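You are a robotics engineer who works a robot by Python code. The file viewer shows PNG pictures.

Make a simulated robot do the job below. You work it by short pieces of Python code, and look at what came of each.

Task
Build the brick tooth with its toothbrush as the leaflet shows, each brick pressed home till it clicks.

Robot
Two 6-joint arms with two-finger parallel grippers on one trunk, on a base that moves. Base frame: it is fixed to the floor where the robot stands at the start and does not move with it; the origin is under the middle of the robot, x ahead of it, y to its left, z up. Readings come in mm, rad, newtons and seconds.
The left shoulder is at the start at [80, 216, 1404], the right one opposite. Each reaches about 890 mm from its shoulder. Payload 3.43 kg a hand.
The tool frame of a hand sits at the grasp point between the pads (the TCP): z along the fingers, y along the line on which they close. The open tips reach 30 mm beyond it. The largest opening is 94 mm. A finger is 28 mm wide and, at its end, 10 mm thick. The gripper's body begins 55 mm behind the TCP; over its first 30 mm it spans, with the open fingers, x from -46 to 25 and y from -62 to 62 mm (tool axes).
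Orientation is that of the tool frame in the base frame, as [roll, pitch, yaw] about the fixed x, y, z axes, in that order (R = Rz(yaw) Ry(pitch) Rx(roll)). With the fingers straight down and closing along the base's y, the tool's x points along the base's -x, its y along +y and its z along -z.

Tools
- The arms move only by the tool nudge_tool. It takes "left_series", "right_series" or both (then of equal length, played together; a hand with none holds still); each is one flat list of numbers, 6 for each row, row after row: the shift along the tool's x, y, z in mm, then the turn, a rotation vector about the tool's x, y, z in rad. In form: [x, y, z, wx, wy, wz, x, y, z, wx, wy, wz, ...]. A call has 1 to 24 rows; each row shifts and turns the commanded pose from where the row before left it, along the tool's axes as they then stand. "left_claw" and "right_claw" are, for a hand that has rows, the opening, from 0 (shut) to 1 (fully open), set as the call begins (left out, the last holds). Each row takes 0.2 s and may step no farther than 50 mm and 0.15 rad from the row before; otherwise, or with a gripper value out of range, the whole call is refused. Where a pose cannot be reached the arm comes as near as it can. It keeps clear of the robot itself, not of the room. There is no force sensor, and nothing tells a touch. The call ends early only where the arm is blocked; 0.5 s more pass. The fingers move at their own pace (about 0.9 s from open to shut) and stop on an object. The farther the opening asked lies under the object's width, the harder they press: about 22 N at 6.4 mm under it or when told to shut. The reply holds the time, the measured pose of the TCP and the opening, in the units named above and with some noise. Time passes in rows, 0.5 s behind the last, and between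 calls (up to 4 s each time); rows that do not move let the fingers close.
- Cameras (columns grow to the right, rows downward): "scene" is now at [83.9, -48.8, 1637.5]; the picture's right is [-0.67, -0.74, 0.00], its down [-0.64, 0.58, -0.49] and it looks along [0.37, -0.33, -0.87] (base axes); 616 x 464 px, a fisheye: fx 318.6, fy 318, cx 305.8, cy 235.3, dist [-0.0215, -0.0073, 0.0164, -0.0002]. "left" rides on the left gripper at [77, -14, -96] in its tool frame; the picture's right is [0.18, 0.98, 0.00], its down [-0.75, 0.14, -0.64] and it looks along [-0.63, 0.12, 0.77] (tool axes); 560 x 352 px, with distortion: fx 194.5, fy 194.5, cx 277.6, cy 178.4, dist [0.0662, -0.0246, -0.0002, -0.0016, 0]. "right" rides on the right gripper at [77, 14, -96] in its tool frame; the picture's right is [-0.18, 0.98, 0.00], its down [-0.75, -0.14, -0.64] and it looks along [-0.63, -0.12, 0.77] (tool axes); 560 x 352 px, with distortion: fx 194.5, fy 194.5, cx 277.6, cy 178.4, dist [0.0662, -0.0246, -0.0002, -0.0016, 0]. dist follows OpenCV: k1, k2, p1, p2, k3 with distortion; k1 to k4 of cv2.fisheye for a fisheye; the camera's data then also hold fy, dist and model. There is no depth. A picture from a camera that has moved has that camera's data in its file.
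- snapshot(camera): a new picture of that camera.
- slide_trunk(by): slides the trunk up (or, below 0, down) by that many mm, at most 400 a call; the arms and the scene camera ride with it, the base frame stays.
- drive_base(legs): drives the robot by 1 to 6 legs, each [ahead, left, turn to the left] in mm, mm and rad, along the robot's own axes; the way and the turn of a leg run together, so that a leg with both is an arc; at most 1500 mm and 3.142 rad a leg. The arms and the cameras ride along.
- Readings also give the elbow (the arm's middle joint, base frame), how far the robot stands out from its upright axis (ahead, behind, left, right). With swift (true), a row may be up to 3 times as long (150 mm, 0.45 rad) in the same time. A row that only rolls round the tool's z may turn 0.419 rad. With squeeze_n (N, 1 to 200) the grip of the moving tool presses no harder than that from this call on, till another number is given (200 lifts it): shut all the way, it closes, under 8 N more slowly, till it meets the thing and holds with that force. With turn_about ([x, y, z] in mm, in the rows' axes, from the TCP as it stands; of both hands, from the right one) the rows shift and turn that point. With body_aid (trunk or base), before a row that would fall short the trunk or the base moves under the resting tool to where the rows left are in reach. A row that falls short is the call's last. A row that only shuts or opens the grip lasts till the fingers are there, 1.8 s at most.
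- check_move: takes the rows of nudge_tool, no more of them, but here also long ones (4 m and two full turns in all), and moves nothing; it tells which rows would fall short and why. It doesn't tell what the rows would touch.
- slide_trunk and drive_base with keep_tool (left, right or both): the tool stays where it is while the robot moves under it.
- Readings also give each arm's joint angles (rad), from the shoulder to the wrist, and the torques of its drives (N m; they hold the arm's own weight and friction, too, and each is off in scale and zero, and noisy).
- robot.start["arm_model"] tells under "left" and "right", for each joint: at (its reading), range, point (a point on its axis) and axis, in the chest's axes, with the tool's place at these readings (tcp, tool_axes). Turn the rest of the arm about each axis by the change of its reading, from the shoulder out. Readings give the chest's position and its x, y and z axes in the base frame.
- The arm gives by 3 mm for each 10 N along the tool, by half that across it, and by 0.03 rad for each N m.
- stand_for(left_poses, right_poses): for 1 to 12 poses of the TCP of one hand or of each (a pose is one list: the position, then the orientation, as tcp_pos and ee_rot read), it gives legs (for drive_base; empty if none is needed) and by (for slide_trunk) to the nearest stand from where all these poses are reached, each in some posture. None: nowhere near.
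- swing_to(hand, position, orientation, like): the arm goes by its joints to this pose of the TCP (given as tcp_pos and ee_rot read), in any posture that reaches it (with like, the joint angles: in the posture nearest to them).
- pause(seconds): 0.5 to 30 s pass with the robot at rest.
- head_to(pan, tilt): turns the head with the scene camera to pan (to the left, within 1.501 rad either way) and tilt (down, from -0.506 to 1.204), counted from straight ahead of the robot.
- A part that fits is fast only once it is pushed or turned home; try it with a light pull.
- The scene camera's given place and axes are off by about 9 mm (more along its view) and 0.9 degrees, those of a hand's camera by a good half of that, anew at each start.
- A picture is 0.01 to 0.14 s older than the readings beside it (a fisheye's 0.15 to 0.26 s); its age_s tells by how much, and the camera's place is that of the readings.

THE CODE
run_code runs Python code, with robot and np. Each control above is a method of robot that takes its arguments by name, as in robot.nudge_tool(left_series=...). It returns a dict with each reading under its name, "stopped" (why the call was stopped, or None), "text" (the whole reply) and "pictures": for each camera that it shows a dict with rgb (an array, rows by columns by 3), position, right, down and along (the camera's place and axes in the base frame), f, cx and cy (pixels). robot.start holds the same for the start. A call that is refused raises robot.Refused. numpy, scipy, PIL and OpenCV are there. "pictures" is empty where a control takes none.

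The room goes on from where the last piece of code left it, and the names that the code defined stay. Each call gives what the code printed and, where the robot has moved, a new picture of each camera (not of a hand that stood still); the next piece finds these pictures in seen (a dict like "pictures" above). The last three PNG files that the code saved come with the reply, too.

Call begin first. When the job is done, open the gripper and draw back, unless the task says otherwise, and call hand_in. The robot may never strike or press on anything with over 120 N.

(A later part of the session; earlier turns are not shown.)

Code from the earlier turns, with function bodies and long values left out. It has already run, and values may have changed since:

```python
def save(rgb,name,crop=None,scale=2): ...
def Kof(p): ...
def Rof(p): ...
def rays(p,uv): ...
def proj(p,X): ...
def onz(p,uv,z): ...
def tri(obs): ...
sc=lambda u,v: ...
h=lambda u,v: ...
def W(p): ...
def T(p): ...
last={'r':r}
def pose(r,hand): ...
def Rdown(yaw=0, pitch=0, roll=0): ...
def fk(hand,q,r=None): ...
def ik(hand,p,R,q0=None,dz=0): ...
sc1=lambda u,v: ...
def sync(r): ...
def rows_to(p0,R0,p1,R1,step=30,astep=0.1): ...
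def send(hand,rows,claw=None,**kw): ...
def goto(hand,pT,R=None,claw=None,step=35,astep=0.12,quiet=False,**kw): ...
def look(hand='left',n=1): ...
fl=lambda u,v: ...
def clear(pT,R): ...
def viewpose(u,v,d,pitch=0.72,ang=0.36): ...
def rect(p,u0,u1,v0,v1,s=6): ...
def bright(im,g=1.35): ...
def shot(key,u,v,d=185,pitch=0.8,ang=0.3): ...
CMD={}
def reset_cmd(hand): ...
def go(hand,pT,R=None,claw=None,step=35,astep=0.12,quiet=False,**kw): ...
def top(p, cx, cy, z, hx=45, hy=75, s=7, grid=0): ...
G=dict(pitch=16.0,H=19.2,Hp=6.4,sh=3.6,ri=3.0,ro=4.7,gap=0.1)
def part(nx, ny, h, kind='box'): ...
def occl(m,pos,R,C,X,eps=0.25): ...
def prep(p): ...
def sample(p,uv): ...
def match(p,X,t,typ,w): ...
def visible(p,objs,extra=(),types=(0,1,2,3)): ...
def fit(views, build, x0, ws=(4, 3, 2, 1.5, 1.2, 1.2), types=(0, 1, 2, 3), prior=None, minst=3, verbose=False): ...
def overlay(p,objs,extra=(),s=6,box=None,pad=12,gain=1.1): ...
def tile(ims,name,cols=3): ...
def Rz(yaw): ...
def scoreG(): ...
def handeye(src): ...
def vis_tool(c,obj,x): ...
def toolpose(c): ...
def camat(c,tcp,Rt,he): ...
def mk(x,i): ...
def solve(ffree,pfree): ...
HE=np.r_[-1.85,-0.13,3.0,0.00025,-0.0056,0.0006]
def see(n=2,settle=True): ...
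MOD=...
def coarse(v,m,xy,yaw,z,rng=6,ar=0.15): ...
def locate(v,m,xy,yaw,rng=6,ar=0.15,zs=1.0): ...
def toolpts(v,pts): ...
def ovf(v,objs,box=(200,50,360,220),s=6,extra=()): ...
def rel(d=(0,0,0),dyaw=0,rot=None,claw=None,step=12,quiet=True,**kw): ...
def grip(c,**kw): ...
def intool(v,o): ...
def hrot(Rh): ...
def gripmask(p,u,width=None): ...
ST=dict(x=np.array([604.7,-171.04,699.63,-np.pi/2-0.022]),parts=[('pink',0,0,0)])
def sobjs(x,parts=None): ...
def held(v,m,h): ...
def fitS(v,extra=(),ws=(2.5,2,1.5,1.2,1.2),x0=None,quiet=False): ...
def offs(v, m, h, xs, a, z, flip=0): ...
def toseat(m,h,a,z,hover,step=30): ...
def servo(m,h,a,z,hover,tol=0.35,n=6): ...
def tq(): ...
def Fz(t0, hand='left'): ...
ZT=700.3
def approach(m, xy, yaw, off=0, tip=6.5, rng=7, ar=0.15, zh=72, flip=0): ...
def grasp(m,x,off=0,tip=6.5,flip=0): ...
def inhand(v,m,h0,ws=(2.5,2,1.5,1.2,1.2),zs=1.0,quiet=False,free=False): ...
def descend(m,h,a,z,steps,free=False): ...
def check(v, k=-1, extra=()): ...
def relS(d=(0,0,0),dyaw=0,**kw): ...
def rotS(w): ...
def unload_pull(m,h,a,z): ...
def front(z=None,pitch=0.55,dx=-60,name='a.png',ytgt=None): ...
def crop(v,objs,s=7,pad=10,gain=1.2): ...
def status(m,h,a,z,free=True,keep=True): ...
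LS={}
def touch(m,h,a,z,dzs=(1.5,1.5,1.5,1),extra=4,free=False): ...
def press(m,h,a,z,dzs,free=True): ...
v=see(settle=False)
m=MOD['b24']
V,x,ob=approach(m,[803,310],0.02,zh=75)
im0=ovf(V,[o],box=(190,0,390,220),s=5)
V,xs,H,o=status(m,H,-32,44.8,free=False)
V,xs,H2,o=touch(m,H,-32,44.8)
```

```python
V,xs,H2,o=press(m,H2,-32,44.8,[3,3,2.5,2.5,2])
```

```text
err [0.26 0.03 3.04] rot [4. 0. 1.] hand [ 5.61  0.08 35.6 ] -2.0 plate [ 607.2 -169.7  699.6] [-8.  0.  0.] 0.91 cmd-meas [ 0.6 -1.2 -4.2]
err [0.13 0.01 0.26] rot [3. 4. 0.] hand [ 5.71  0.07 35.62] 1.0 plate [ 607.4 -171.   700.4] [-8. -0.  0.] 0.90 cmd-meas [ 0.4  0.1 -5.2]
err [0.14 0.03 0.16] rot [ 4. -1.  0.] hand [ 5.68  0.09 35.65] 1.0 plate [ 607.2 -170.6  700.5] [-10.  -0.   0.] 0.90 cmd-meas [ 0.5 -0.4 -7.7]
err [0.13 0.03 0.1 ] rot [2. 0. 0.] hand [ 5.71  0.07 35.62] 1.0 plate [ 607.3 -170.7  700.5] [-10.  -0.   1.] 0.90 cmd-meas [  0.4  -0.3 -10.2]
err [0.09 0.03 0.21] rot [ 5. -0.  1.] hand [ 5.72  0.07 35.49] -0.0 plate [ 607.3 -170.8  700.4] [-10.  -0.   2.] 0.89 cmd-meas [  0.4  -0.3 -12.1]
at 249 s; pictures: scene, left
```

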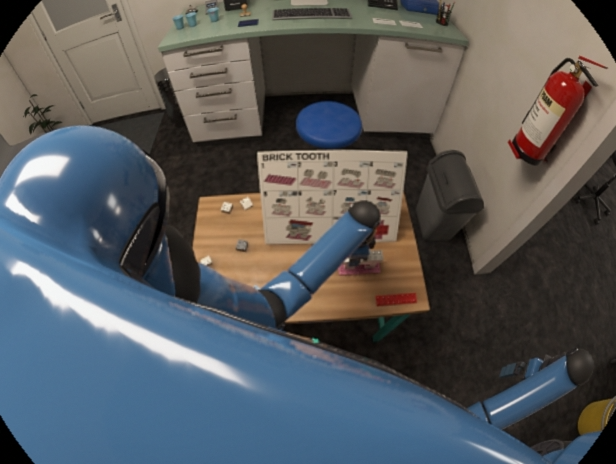

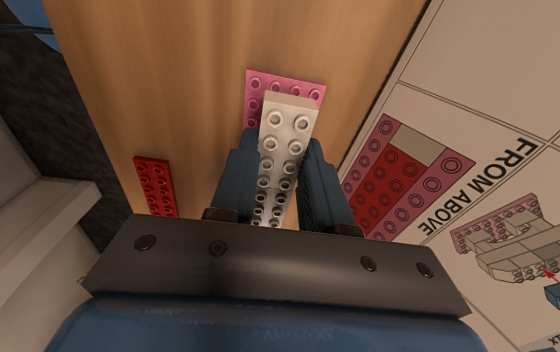

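```python
unload_pull(m,H2,-32,44.8)
ST['parts'].append(('b24',-32,44.8,0))
V=see(); xs=check(V); ST['x']=np.r_[xs[:2],699.9,xs[3]]
go('left',[595,0,835],quiet=True)
go('left',[620,230,820],Rdown(-1.57),quiet=True)
go('left',[800,260,800],Rdown(-1.88),quiet=True)
m=MOD['b22']
V,x,ob=approach(m,[840,250],-1.88,zh=75)
tile([overlay(V,ob,s=6),top(V,840,210,ZT+23.5,70,110,4,20)],'a.png')
```

```text
unload [-0.364  0.215 12.119]
err [0.14 0.03 0.22] rot [ 5. -2.  1.] hand [ 5.66  0.11 35.49] -2.0 plate [ 607.5 -170.1  700.5] [-10.   0.   2.] 0.87 cmd-meas [ 0.  -0.8 -1.5]
err [0.27 0.06 0.22] rot [5. 1. 0.] hand [ 5.65  0.11 35.5 ] -3.0 plate [ 606.8 -171.4  701.6] [-9.  0.  2.] 0.87 cmd-meas [0.7 0.8 0.9]
width 46.8
check ('b24', -32, 44.8, 0) shift [-0.01  0.01 -0.08] struct [ 605.1 -171.1  699.3] [-10.   1.  -0.] good 0.96
left at [839.7   250.695 776.5  ] err [-0.3    0.695  1.2  ] rot err [-1.44  -1.21  -4.592] w 56.5
located [839.069 249.804 699.673  -1.882] {'n': 175, 'good': 0.8971428571428571, 'med': 0.1109203981740434, 'bias3': 0.1318623430296865}
at 261 s; pictures: scene, left, a.png
```

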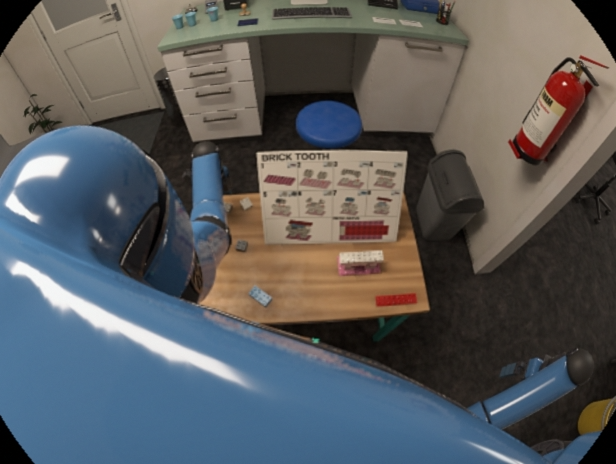

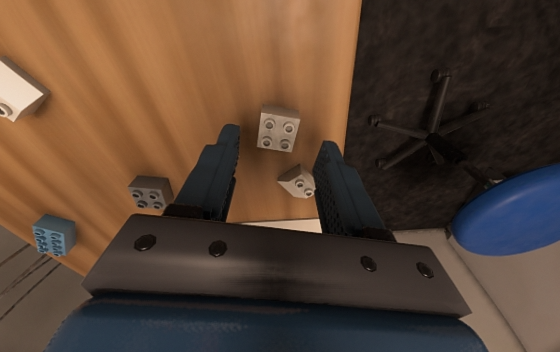

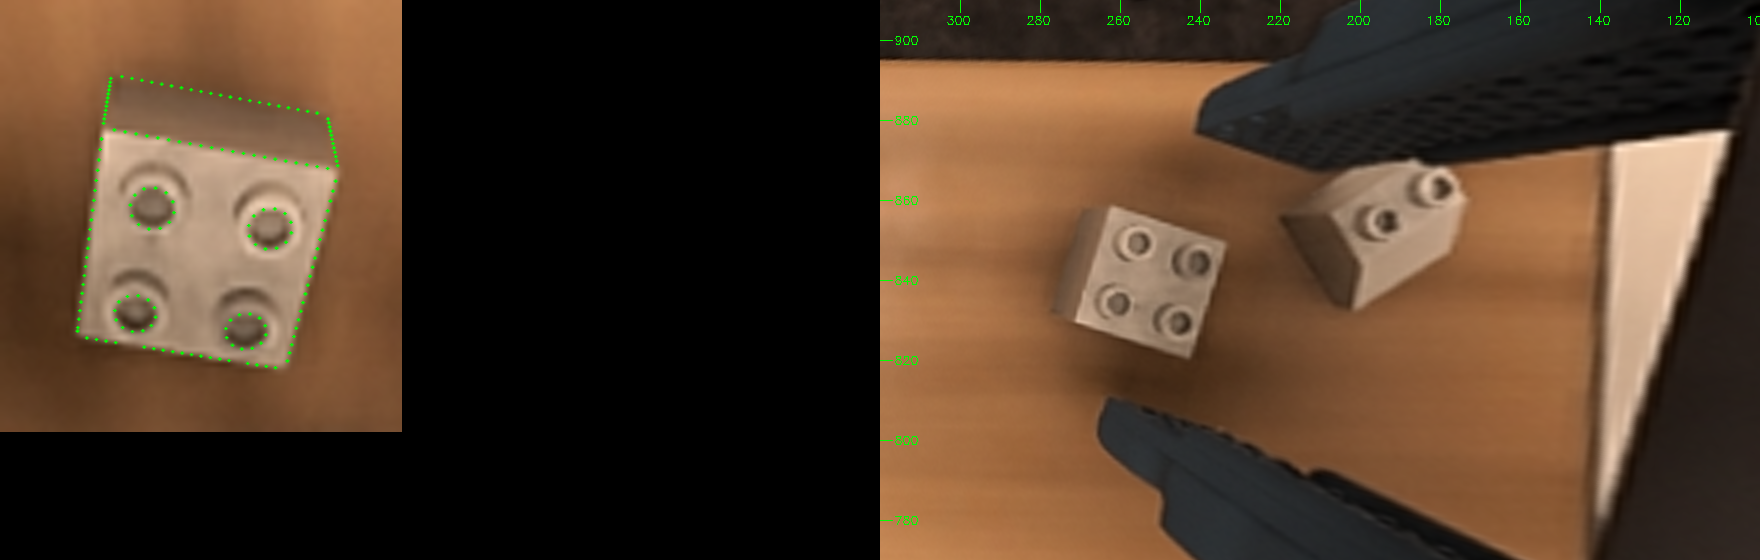

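```python
V,H,o=grasp(m,x,tip=5); im0=ovf(V,[o],box=(190,0,390,220),s=5)
rel([0,0,40])
go('left',[620,240,830],Rdown(-1.57),quiet=True)
go('left',[595,0,845],quiet=True)
toseat(m,H,16,64,30); toseat(m,H,16,64,10,step=12)
V,xs,e,er=servo(m,H,16,64,6.8,tol=0.45,n=3)
V,xs,H2,o=touch(m,H,16,64)
tile([im0,ovf(V,sobjs(xs)+[o],box=(190,0,390,220),s=5)],'a.png')
```

```text
left at [840.486 248.095 736.1  ] err [ 1.417 -1.709 -0.7  ] rot err [-0.769  0.872 -2.116] w 56.5
located [838.312 248.196 699.774  -1.876] {'n': 168, 'good': 0.9226190476190477, 'med': 0.10596801213617446, 'bias3': 0.025083103498835156}
grasp corr [-1.412  0.126 -1.659] [ 1.761 -0.08   8.221]
width 37.8
width 30.6
in hand [-0.023  0.083 36.013] tilt mrad [ 0.     1.965 -0.   ] good 0.80 n 97
in hand [-0.18   0.066 36.384] tilt mrad [-0.     1.965  0.   ] good 0.97 n 98
left at [ 601.773 -187.52   831.9  ] err [-3.137 -0.633  1.616] rot err [-4.016 -1.551 -0.925] w 30.6
left at [ 603.532 -186.585  811.3  ] err [-1.378  0.303  1.016] rot err [-4.016 -1.551 -0.925] w 30.6
struct [ 606.695 -170.338  699.632] yaw -9.9 {'n': 614, 'good': 0.9543973941368078, 'med': 0.15267909040900035, 'bias3': -0.012711104078816208}
 err [ 0.815 -2.736 11.027] rot [-0.754 -1.774 -1.114] good 0.95 n 614
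 err [-0.115 -0.18   7.488] rot [ 1.326 -2.007 -2.457] good 0.96 n 482
err [ 0.   -0.21  7.5 ] rot [ 1. -2. -2.] hand [-0.31  0.08 36.38] 2.0 plate [ 605.1 -171.6  699.2] [-10.   1.  -1.] 0.97 cmd-meas [ 2.8  0.7 -0.6]
err [ 0.08 -0.18  5.25] rot [ 1. -1. -2.] hand [-0.32  0.08 36.36] 2.0 plate [ 605.7 -171.4  699.4] [-9.  0.  0.] 0.98 cmd-meas [ 2.2  0.6 -0. ]
err [-0.37  0.02  4.79] rot [ 1. -2. -2.] hand [ 0.35 -0.01 35.52] 2.0 plate [ 606.1 -172.1  700.4] [-10.   0.  -1.] 0.97 cmd-meas [ 1.7  1.5 -1.2]
err [-0.59 -0.05  4.46] rot [ 2. -2. -2.] hand [ 0.54 -0.04 35.25] 2.0 plate [ 606.  -171.9  700.1] [-10.  -0.   0.] 0.97 cmd-meas [ 1.8  0.8 -1.9]
err [-0.61 -0.04  4.36] rot [ 2. -2. -2.] hand [ 0.58 -0.03 35.2 ] 2.0 plate [ 605.6 -172.3  700.3] [-10.  -0.   0.] 0.97 cmd-meas [ 2.1  0.6 -2.9]
err [-0.56 -0.01  4.24] rot [ 2. -1. -1.] hand [ 0.53 -0.02 35.28] 2.0 plate [ 607.3 -171.9  699.4] [-10.   1.  -1.] 0.97 cmd-meas [ 0.5 -0.2 -1.9]
err [-0.58 -0.04  4.31] rot [ 2. -2. -2.] hand [ 0.55 -0.04 35.23] 2.0 plate [ 607.3 -171.9  699.4] [-10.   1.  -1.] 0.97 cmd-meas [ 0.5 -0.7 -2. ]
err [-0.6  -0.02  4.35] rot [ 2. -1. -1.] hand [ 0.57 -0.03 35.2 ] 2.0 plate [ 606.9 -173.9  699.8] [-10.   1.   0.] 0.97 cmd-meas [ 0.8  0.6 -2.3]
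err [-0.56 -0.02  4.29] rot [ 2. -1. -1.] hand [ 0.53 -0.03 35.26] 2.0 plate [ 607.  -174.2  699.8] [-10.   1.   0.] 0.97 cmd-meas [ 0.7  0.3 -2.4]
at 284 s; pictures: scene, left, a.png
```

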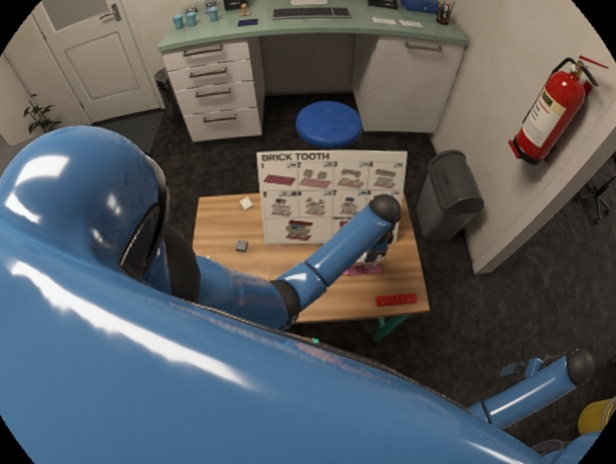

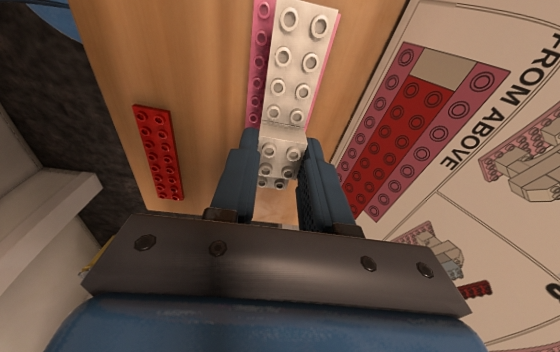

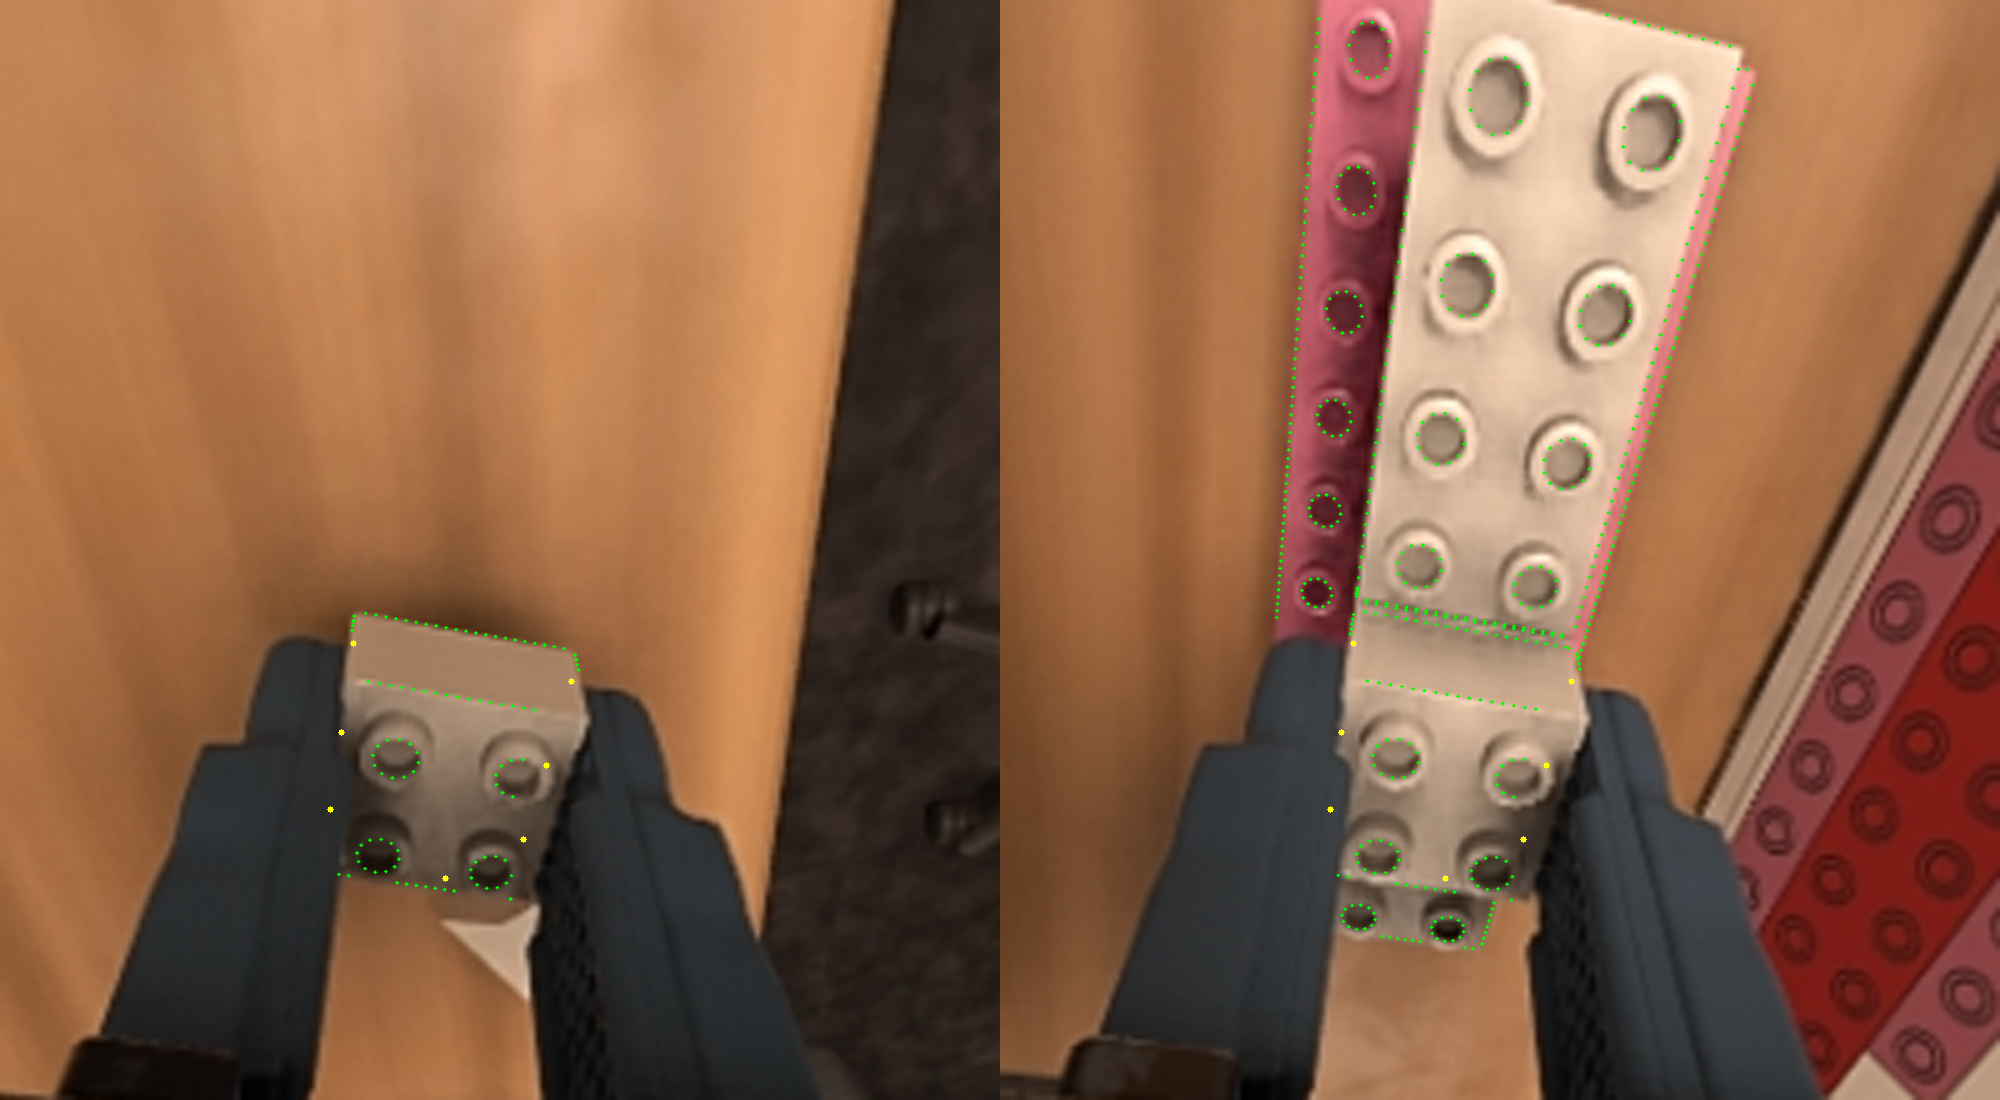

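```python
def status(m,h,a,z,free=True,keep=True):
    v=see(); xs,info=fitS(v,[held(v,m,h)],quiet=True); h2,o=inhand(v,m,h,quiet=True,zs=3,free=free)
    if free: h=h2
    e,er,_=offs(v,m,h,xs,a,z)
    cm=T(CMD['left'][0])-T(v['tcp']); LS.update(e=e,er=er,cm=cm,good=info['good'])
    if keep and info['good']>.7: ST['x']=np.r_[xs[:2],699.9,xs[3]]
    print('err',np.round(e,2),'rot',np.round(er*1000),'hand',np.round(h2[0],2),np.round(hrot(h2[1])[1]*1000),'plate',np.round(xs[:3],1),np.round(xs[3:]*1000+[1570.8,0,0]),'%.2f'%info['good'],'cmd-meas',np.round(cm,1))
    return v,xs,h,o
V,xs,H2,o=press(m,H,16,64,[2.5,2.5,2.5,2.5,2],free=False)
```

```text
err [0.16 0.09 2.99] rot [ 2. -1. -1.] hand [ 0.58 -0.03 35.19] 2.0 plate [ 607.  -174.2  699.8] [-10.   1.   0.] 0.98 cmd-meas [ 0.7  0.3 -4.7]
err [0.17 0.08 1.78] rot [ 3. -1. -1.] hand [ 0.91 -0.06 34.75] 2.0 plate [ 607.3 -174.8  699.4] [-10.   1.  -0.] 0.97 cmd-meas [ 0.5  1.  -5.5]
err [0.16 0.05 0.07] rot [ 3. -2. -1.] hand [ 0.82 -0.05 34.88] 2.0 plate [ 606.9 -173.6  699.9] [-10.   2.  -1.] 0.96 cmd-meas [ 0.9 -0.1 -6.8]
err [0.17 0.05 0.06] rot [ 3. -2. -1.] hand [ 0.84 -0.05 34.85] 2.0 plate [ 607.  -173.7  699.9] [-10.   2.  -1.] 0.97 cmd-meas [ 0.9 -0.1 -9.3]
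err [0.17 0.08 0.04] rot [ 5. -2. -1.] hand [ 0.88 -0.04 34.77] 2.0 plate [ 607.  -173.6  699.9] [-10.   2.  -2.] 0.97 cmd-meas [  0.9  -0.1 -11.3]
at 290 s; pictures: scene, left
```

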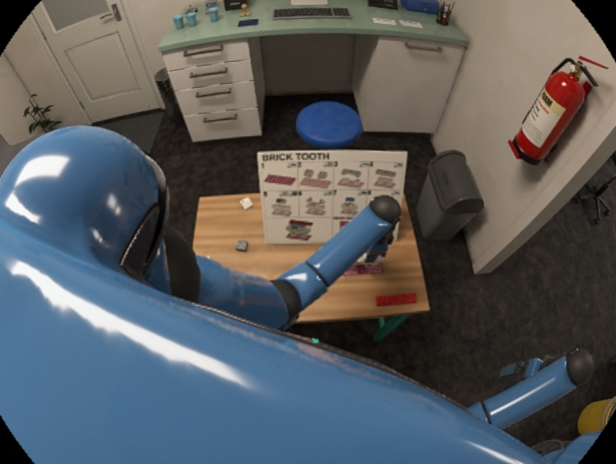

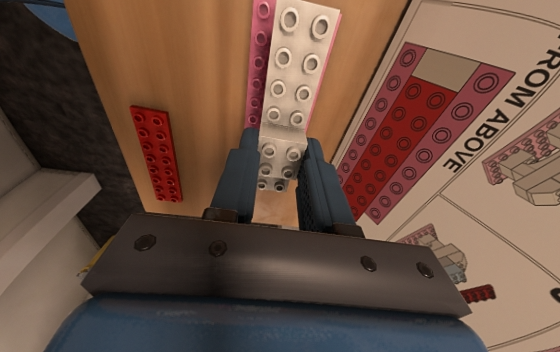

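```python
def unload_pull(m,h,a,z,free=False):
    v=see(); d=T(v['tcp'])-T(CMD['left'][0]); up=d[2]; print('unload',d)
    rel([d[0]*0.6,d[1]*0.6,up-1.5],step=3); v,xs,h,o=status(m,h,a,z,free)
    rel([0,0,4],step=2); v,xs2,h,o=status(m,h,a,z,free)
    rel([0,0,-4],step=2); grip(0.5); rel([0,0,40],step=15)
unload_pull(m,H,16,64)
ST['parts'].append(('b22',16,64,0))
V=see(); xs=check(V); ST['x']=np.r_[xs[:2],699.9,xs[3]]
go('left',[595,0,850],quiet=True)
go('left',[640,200,820],Rdown(-1.8),quiet=True)
V,x,ob=approach(m,[691,191],-1.81,zh=75)
tile([overlay(V,ob,s=6)],'a.png')
```

```text
unload [-0.934  0.068 11.256]
err [0.17 0.07 0.08] rot [ 4. -2. -1.] hand [ 0.91 -0.06 34.71] 2.0 plate [ 605.7 -175.4  699.5] [-11.   1.   1.] 0.96 cmd-meas [ 1.4  1.5 -1.2]
err [0.18 0.08 0.06] rot [ 4. -2. -1.] hand [ 0.92 -0.05 34.71] 2.0 plate [ 606.  -174.8  702.1] [-11.   1.   2.] 0.96 cmd-meas [1.  0.8 0.2]
width 46.4
check ('b22', 16, 64, 0) shift [-0.04  0.01  0.26] struct [ 608.  -173.6  700.9] [-13.   1.  -1.] good 0.96
left at [689.844 188.892 778.8  ] err [-1.156 -2.108  3.5  ] rot err [-2.533  2.263 -3.595] w 56.9
located [690.834 189.304 699.382  -1.825] {'n': 209, 'good': 0.9856459330143541, 'med': 0.11579675380100599, 'bias3': 0.009247393484439636}
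at 301 s; pictures: scene, left, a.png
```

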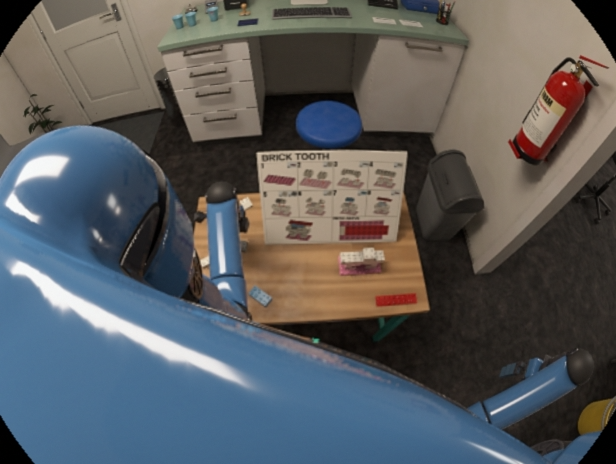

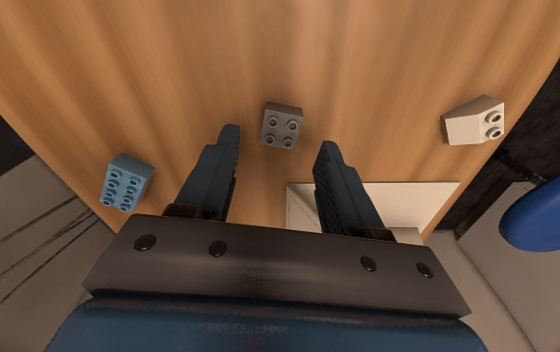

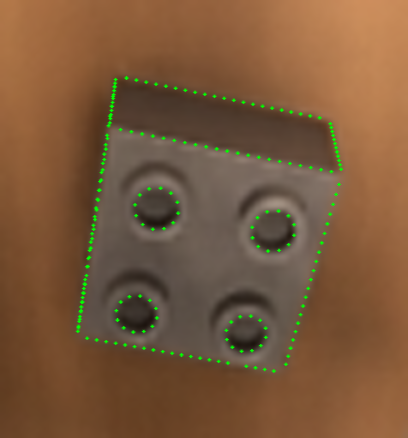

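```python
def see(n=2,settle=True):
    if settle: sync(robot.pause(seconds=0.5))
    c=look(n=n); prep(c); c['mask']=np.zeros((352,560),bool); tcp,Rt=toolpose(c); q=camat(c,tcp,Rt,HE); q['raw']=c; q['w']=last['r']['left_gripper_width']; return q
V,H,o=grasp(m,x,off=-2.5,tip=5); im0=ovf(V,[o],box=(190,0,390,220),s=5)
rel([0,0,40])
go('left',[610,180,840],Rdown(-1.57),quiet=True)
go('left',[600,0,845],quiet=True)
toseat(m,H,-19,64,40); toseat(m,H,-19,64,28,step=12)
V,xs,H,o=status(m,H,-16,64,free=False)
tile([im0,ovf(V,sobjs(xs)+[o],box=(190,0,390,220),s=5)],'a.png')
```

```text
left at [691.793 189.354 737.8  ] err [ 0.33  -2.369  1.   ] rot err [-3.168  7.644 -3.716] w 56.9
located [690.27  189.098 699.361  -1.826] {'n': 168, 'good': 1.0, 'med': 0.12567771380109904, 'bias3': 0.08459391008135467}
grasp corr [ 0.027  1.901 -3.117] [ 1.017 -5.59   3.375]
width 37.8
width 31.0
in hand [-2.541  0.043 35.079] tilt mrad [ 0.     0.146 -0.   ] good 0.98 n 90
in hand [-3.067  0.106 35.718] tilt mrad [0.    0.146 0.   ] good 0.84 n 90
left at [ 606.41  -151.576  839.5  ] err [-1.722 -0.02  -0.118] rot err [-0.944  4.604  0.767] w 30.7
left at [ 607.262 -152.334  826.6  ] err [-0.87  -0.778 -1.018] rot err [-0.944  4.604  0.767] w 30.7
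err [-2.63 -0.17 28.32] rot [-5. -4. -3.] hand [-4.05  0.19 36.87] 0.0 plate [ 607.  -174.   699.2] [-11.   0.  -1.] 0.96 cmd-meas [1.1 0.7 0.4]
at 313 s; pictures: scene, left, a.png
```

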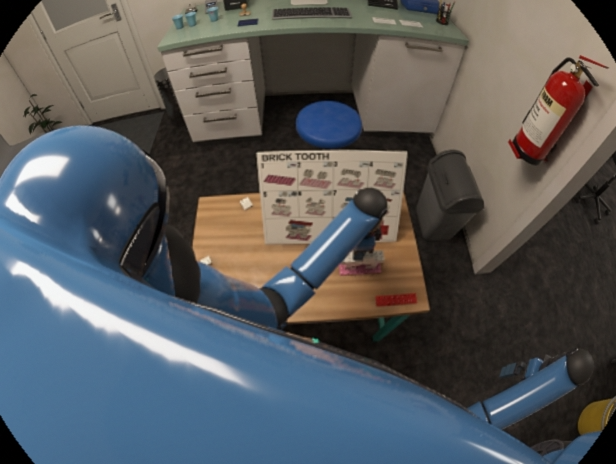

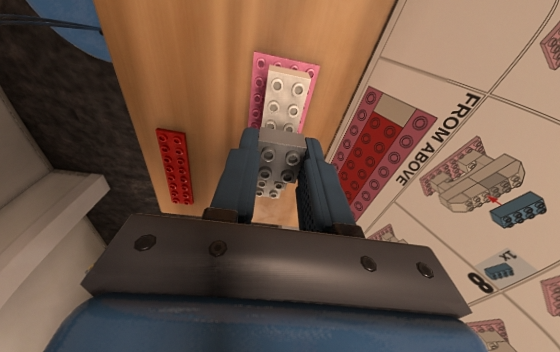

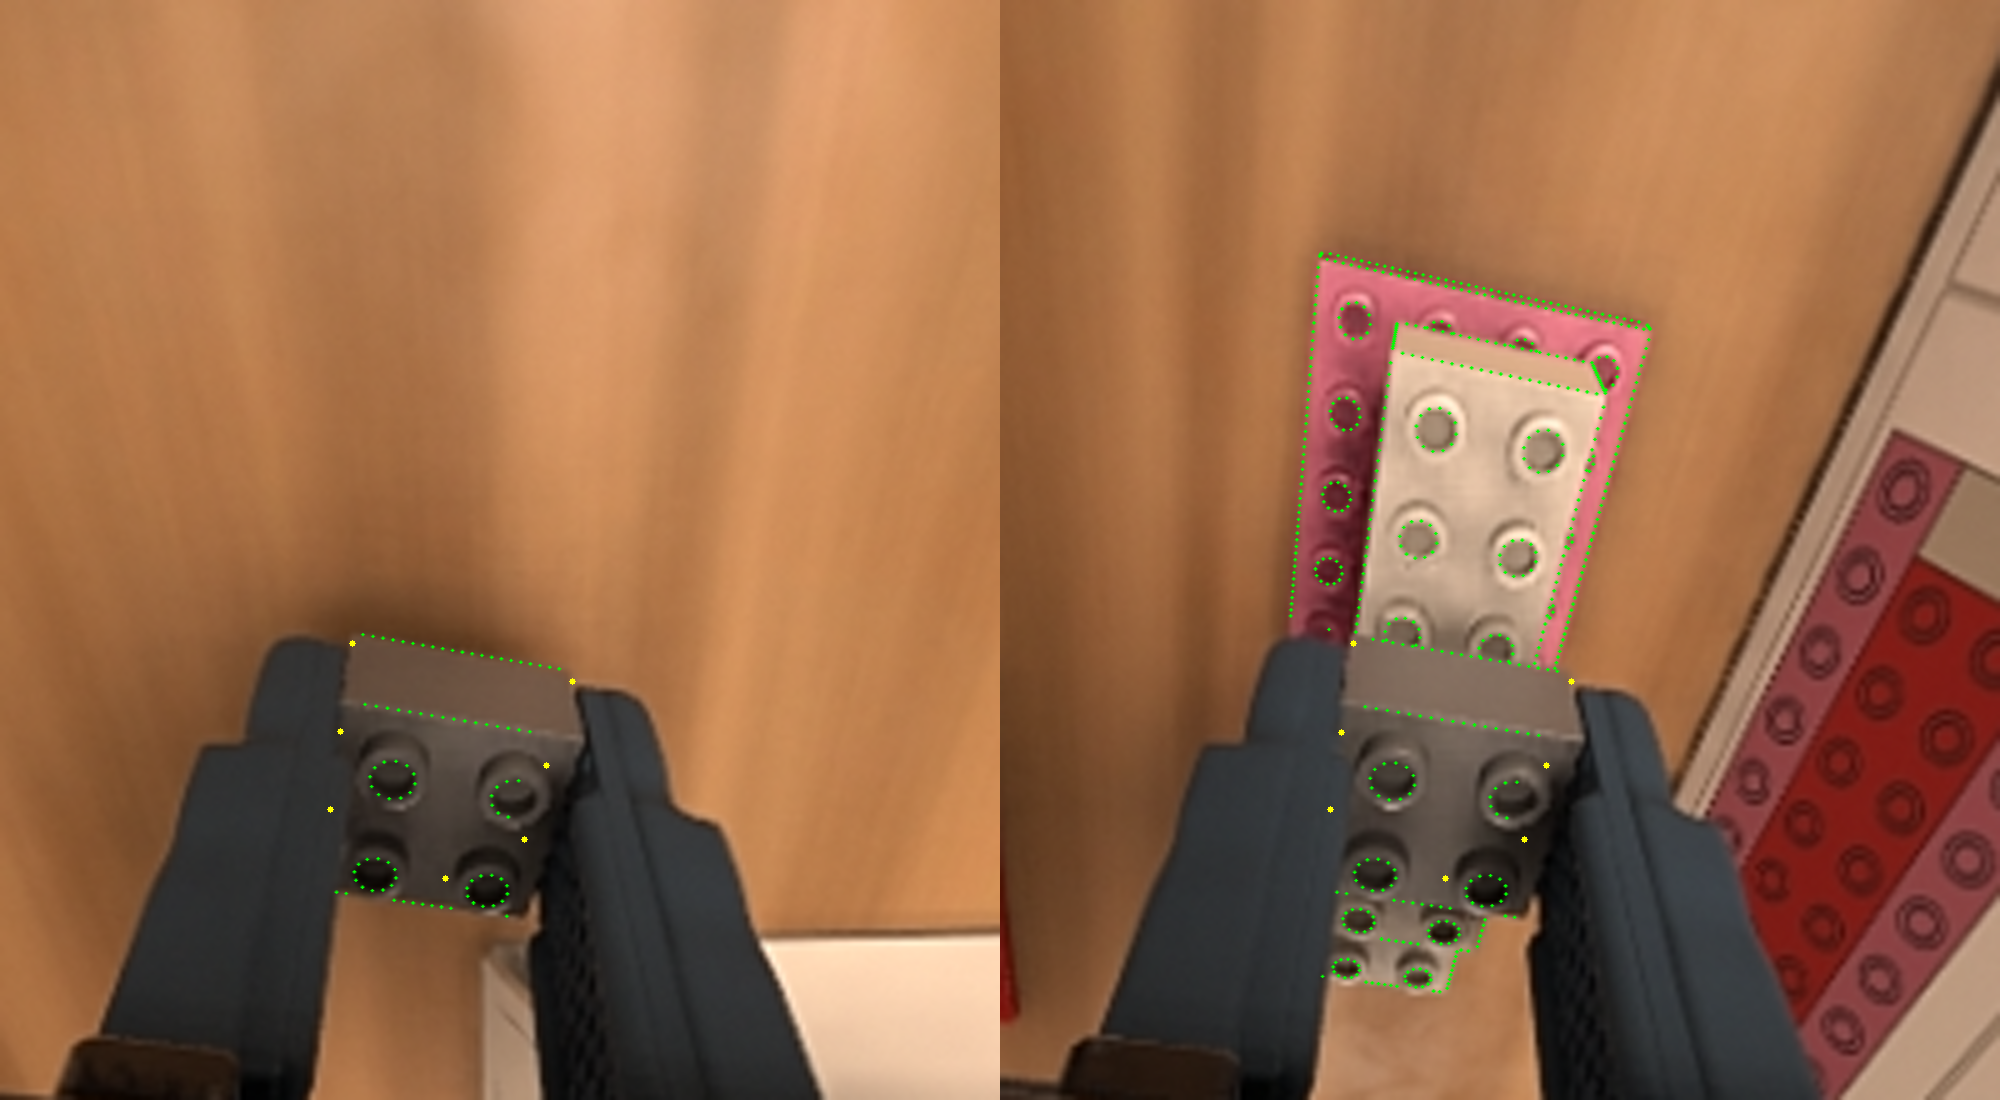

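```python
H=(np.array([-2.8,0.05,35.4]),H[1])
relS([0.9,0.1,-18],step=6); V,xs,H,o=status(m,H,-16,64,free=False)
V,xs,e,er=servo(m,H,-16,64,6.8,tol=0.45,n=3)
V,xs,H2,o=touch(m,H,-16,64,extra=2)
tile([ovf(V,sobjs(xs)+[o],box=(190,0,390,220),s=5)],'a.png')
```

```text
err [-2.41  0.21 11.01] rot [-5. -5. -3.] hand [-3.8   0.15 36.55] 0.0 plate [ 606.7 -173.3  701. ] [-10.   2.   0.] 0.96 cmd-meas [ 0.9 -0.3 -1.8]
struct [ 606.744 -173.296  700.955] yaw -10.3 {'n': 449, 'good': 0.955456570155902, 'med': 0.11503841663437328, 'bias3': 0.08808548102449056}
 err [-2.398  0.214 11.008] rot [-4.628 -4.892 -2.832] good 0.96 n 449
 err [-0.651  0.304  7.072] rot [-4.638 -4.757 -2.877] good 0.96 n 450
 err [-0.663 -0.648  6.687] rot [-5.285 -4.744 -2.705] good 0.96 n 448
err [-0.62 -0.59  6.7 ] rot [-5. -5. -2.] hand [-3.65  0.13 36.35] 0.0 plate [ 607.5 -174.2  699.8] [-11.   1.  -0.] 0.97 cmd-meas [ 0.7 -0.  -0.1]
err [0.3  0.23 6.13] rot [-5. -4. -2.] hand [-3.58  0.11 36.23] 0.0 plate [ 607.6 -173.6  699.9] [-11.   1.  -0.] 0.96 cmd-meas [ 0.3 -0.1 -1.2]
err [0.44 0.3  4.3 ] rot [-5. -4. -3.] hand [-3.65  0.13 36.38] 0.0 plate [ 606.9 -173.8  700. ] [-11.   1.  -1.] 0.97 cmd-meas [ 0.8  0.5 -0.9]
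err [0.33 0.02 3.26] rot [-5. -5. -0.] hand [-3.78  0.15 36.55] 0.0 plate [ 606.6 -173.9  699.6] [-13.   2.  -0.] 0.97 cmd-meas [ 0.9  0.9 -1. ]
err [0.33 0.03 3.01] rot [-4. -5. -0.] hand [-3.74  0.14 36.5 ] 0.0 plate [ 606.5 -173.5  699.8] [-12.   1.   0.] 0.97 cmd-meas [ 1.1  0.9 -1.9]
at 322 s; pictures: scene, left, a.png
```

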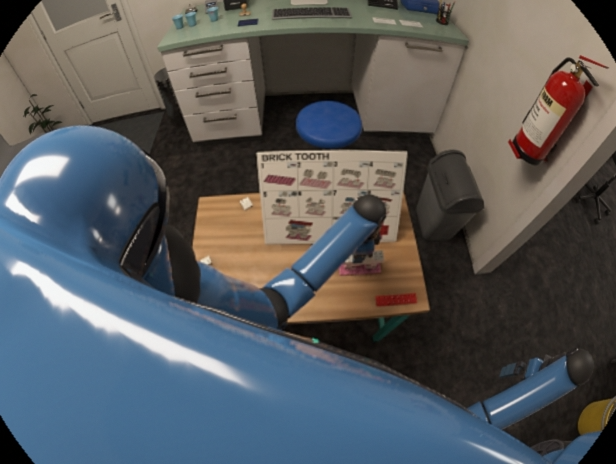

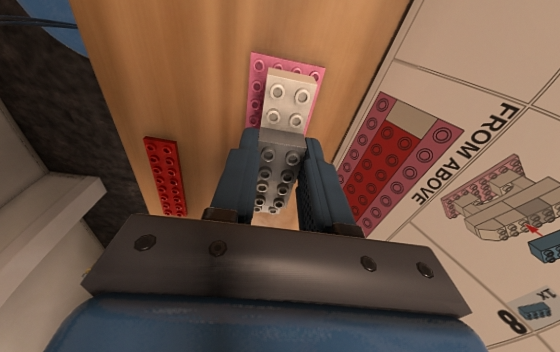

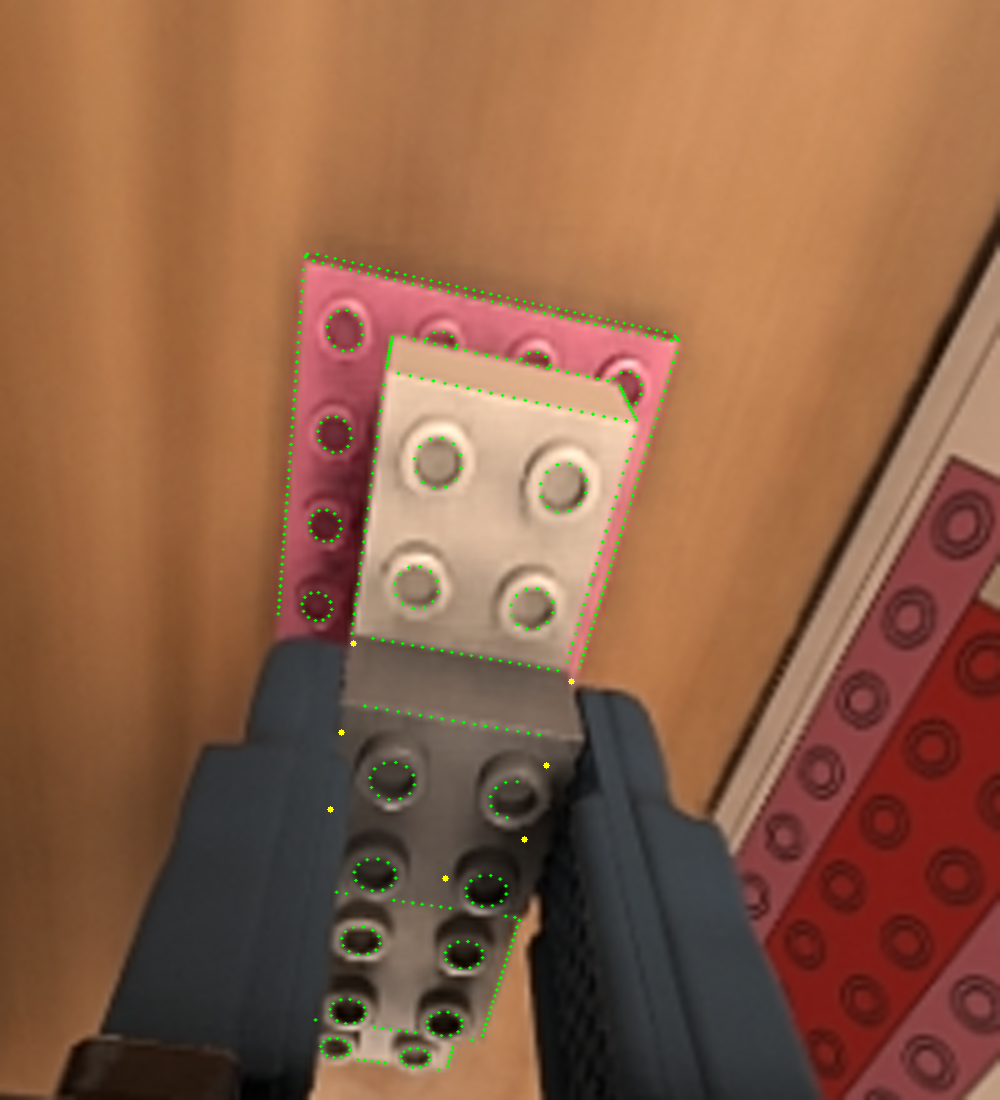

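```python
V,xs,H2,o=press(m,H,-16,64,[3,3,2.5,2.5],free=False)
assert LS['e'][2]<0.7
unload_pull(m,H,-16,64)
ST['parts'].append(('b22',-16,64,0))
V=see(); xs=check(V); ST['x']=np.r_[xs[:2],699.9,xs[3]]; im0=overlay(V,sobjs(xs),s=5)
go('left',[595,0,850],quiet=True)
go('left',[630,290,820],Rdown(0.46),quiet=True)
m=MOD['slope']
V,x,ob=approach(m,[642,306],0.46,zh=75)
tile([im0,overlay(V,ob,s=10)],'a.png')
```

```text
err [0.33 0.02 2.63] rot [-4. -5. -0.] hand [-3.76  0.15 36.55] 0.0 plate [ 606.9 -173.3  700.1] [-11.   2.   0.] 0.97 cmd-meas [ 0.7  0.6 -4.9]
err [0.34 0.02 0.01] rot [-4. -8. -1.] hand [-3.58  0.11 36.18] 0.0 plate [ 606.8 -174.3  699.5] [-12.   1.  -0.] 0.96 cmd-meas [ 0.8  1.5 -4.6]
err [ 0.36  0.04 -0.35] rot [-2. -4. -0.] hand [-3.55  0.1  36.11] 0.0 plate [ 606.7 -173.4  699.8] [-14.   2.  -1.] 0.95 cmd-meas [ 1.   0.8 -7.1]
err [ 0.37  0.04 -0.36] rot [-1. -4. -0.] hand [-3.52  0.11 36.08] 0.0 plate [ 606.8 -173.4  699.8] [-14.   1.  -1.] 0.95 cmd-meas [ 1.   0.8 -9.6]
unload [-0.945 -0.827  9.563]
err [ 0.37  0.03 -0.39] rot [-1. -3. -0.] hand [-3.56  0.1  36.13] 0.0 plate [ 606.7 -173.4  699.9] [-14.   2.  -1.] 0.96 cmd-meas [ 0.5  0.4 -1.5]
err [ 0.37  0.03 -0.38] rot [-1. -4. -1.] hand [-3.54  0.1  36.1 ] 0.0 plate [ 605.7 -173.4  702.8] [-13.   3.   0.] 0.96 cmd-meas [ 1.3  0.4 -0.5]
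width 46.5
check ('b22', -16, 64, 0) shift [-0.01 -0.04 -0.01] struct [ 605.4 -173.7  700.8] [-14.   1.   0.] good 0.96
left at [642.926 307.23  775.8  ] err [0.926 1.23  0.5  ] rot err [-3.665 -0.689 -5.406] w 56.8
located [642.092 305.732 700.414   0.448] {'n': 180, 'good': 0.8166666666666667, 'med': 0.12600784352088154, 'bias3': 0.10628558728308049}
at 340 s; pictures: scene, left, a.png
```

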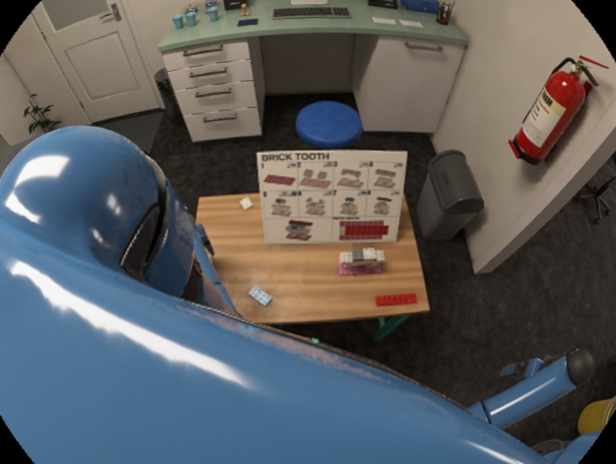

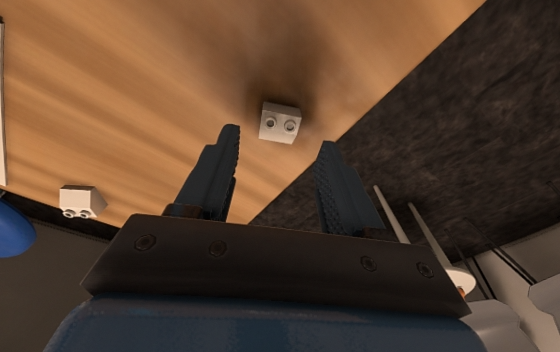

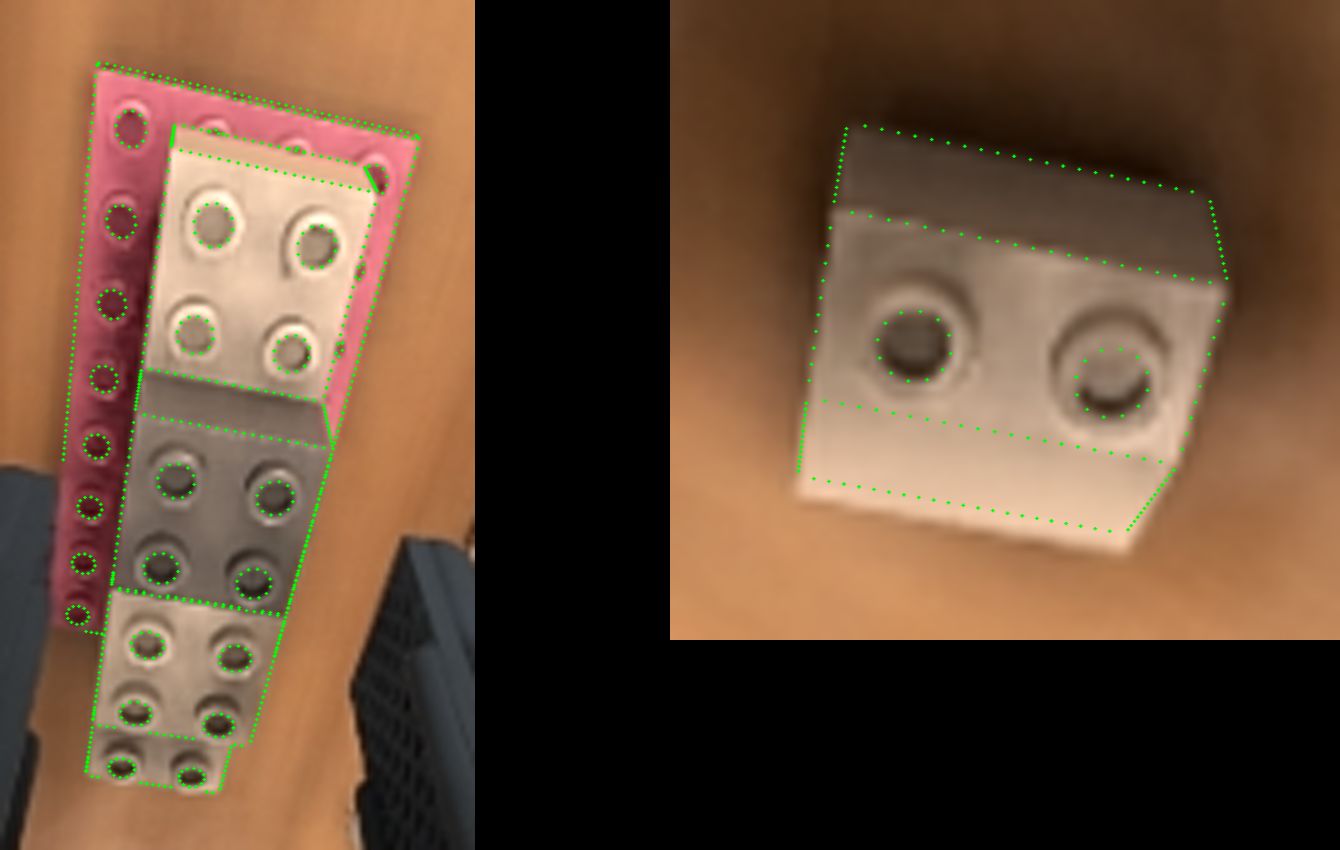

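```python
best=[]
for lip in (5,5.5,6,6.5,7):
    G['lip']=lip; mm=part(2,2,19.2,'slope'); b=lambda x_,i:(V,[(mm,W(x_[:3]),Rz(x_[3]))],[])
    x_,info=fit([V],b,x,ws=(2,1.5,1.2),prior=lambda x:np.array([(x[2]-ZT)*0.3])); print(lip,x_,info); best.append(info['med'])
G['lip']=(5,5.5,6,6.5,7)[int(np.argmin(best))]; MOD['slope']=m=part(2,2,19.2,'slope')
V,H,o=grasp(m,x,off=1.0,tip=3.5); im0=ovf(V,[o],box=(190,0,390,220),s=5)
rel([0,0,45])
go('left',[610,180,840],Rdown(-0.8),quiet=True)
go('left',[600,0,850],Rdown(-1.57),quiet=True)
go('left',[605,-220,850],quiet=True)
toseat(m,H,51,64,28,step=12)
V,xs,H,o=status(m,H,48,64,free=False)
tile([im0,ovf(V,sobjs(xs)+[o],box=(190,0,390,220),s=5)],'a.png')
```

```text
5 [642.027 305.702 700.732   0.45 ] {'n': 180, 'good': 0.8166666666666667, 'med': 0.14459202882122427, 'bias3': 0.15083645284890396}
5.5 [642.038 305.699 700.735   0.45 ] {'n': 178, 'good': 0.8202247191011236, 'med': 0.1378397523730472, 'bias3': 0.14663658789545725}
6 [642.054 305.699 700.726   0.449] {'n': 178, 'good': 0.9044943820224719, 'med': 0.1307545673452991, 'bias3': 0.1611782450815188}
6.5 [642.086 305.699 700.644   0.448] {'n': 178, 'good': 0.9325842696629213, 'med': 0.12927333671434596, 'bias3': 0.15386410573061945}
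7 [642.16  305.756 700.296   0.447] {'n': 178, 'good': 0.9269662921348315, 'med': 0.10186829201871046, 'bias3': 0.11877529276362539}
left at [642.343 304.885 735.4  ] err [-0.651 -1.28   0.1  ] rot err [-5.439  0.717  0.081] w 56.8
located [641.401 305.342 700.014   0.45 ] {'n': 175, 'good': 0.9085714285714286, 'med': 0.12811363806729253, 'bias3': 0.12811363806729253}
grasp corr [-0.145  0.876 -1.665] [ 4.5   -1.653  2.925]
width 37.6
width 31.0
in hand [ 0.357  0.092 34.751] tilt mrad [ 0.     1.289 -0.   ] good 0.91 n 97
in hand [ 0.113  0.133 35.199] tilt mrad [-0.     1.289  0.   ] good 0.89 n 97
left at [ 601.008 -225.697  828.3  ] err [-3.586 -0.894  1.201] rot err [-2.009 -0.563 -1.87 ] w 31.0
err [ 3.49 -2.76 27.81] rot [-2. -6. -8.] hand [ 0.83  0.05 34.1 ] 1.0 plate [ 605.  -173.5  701.1] [-9.  3. -4.] 0.91 cmd-meas [ 3.2  0.5 -0.8]
at 355 s; pictures: scene, left, a.png
```

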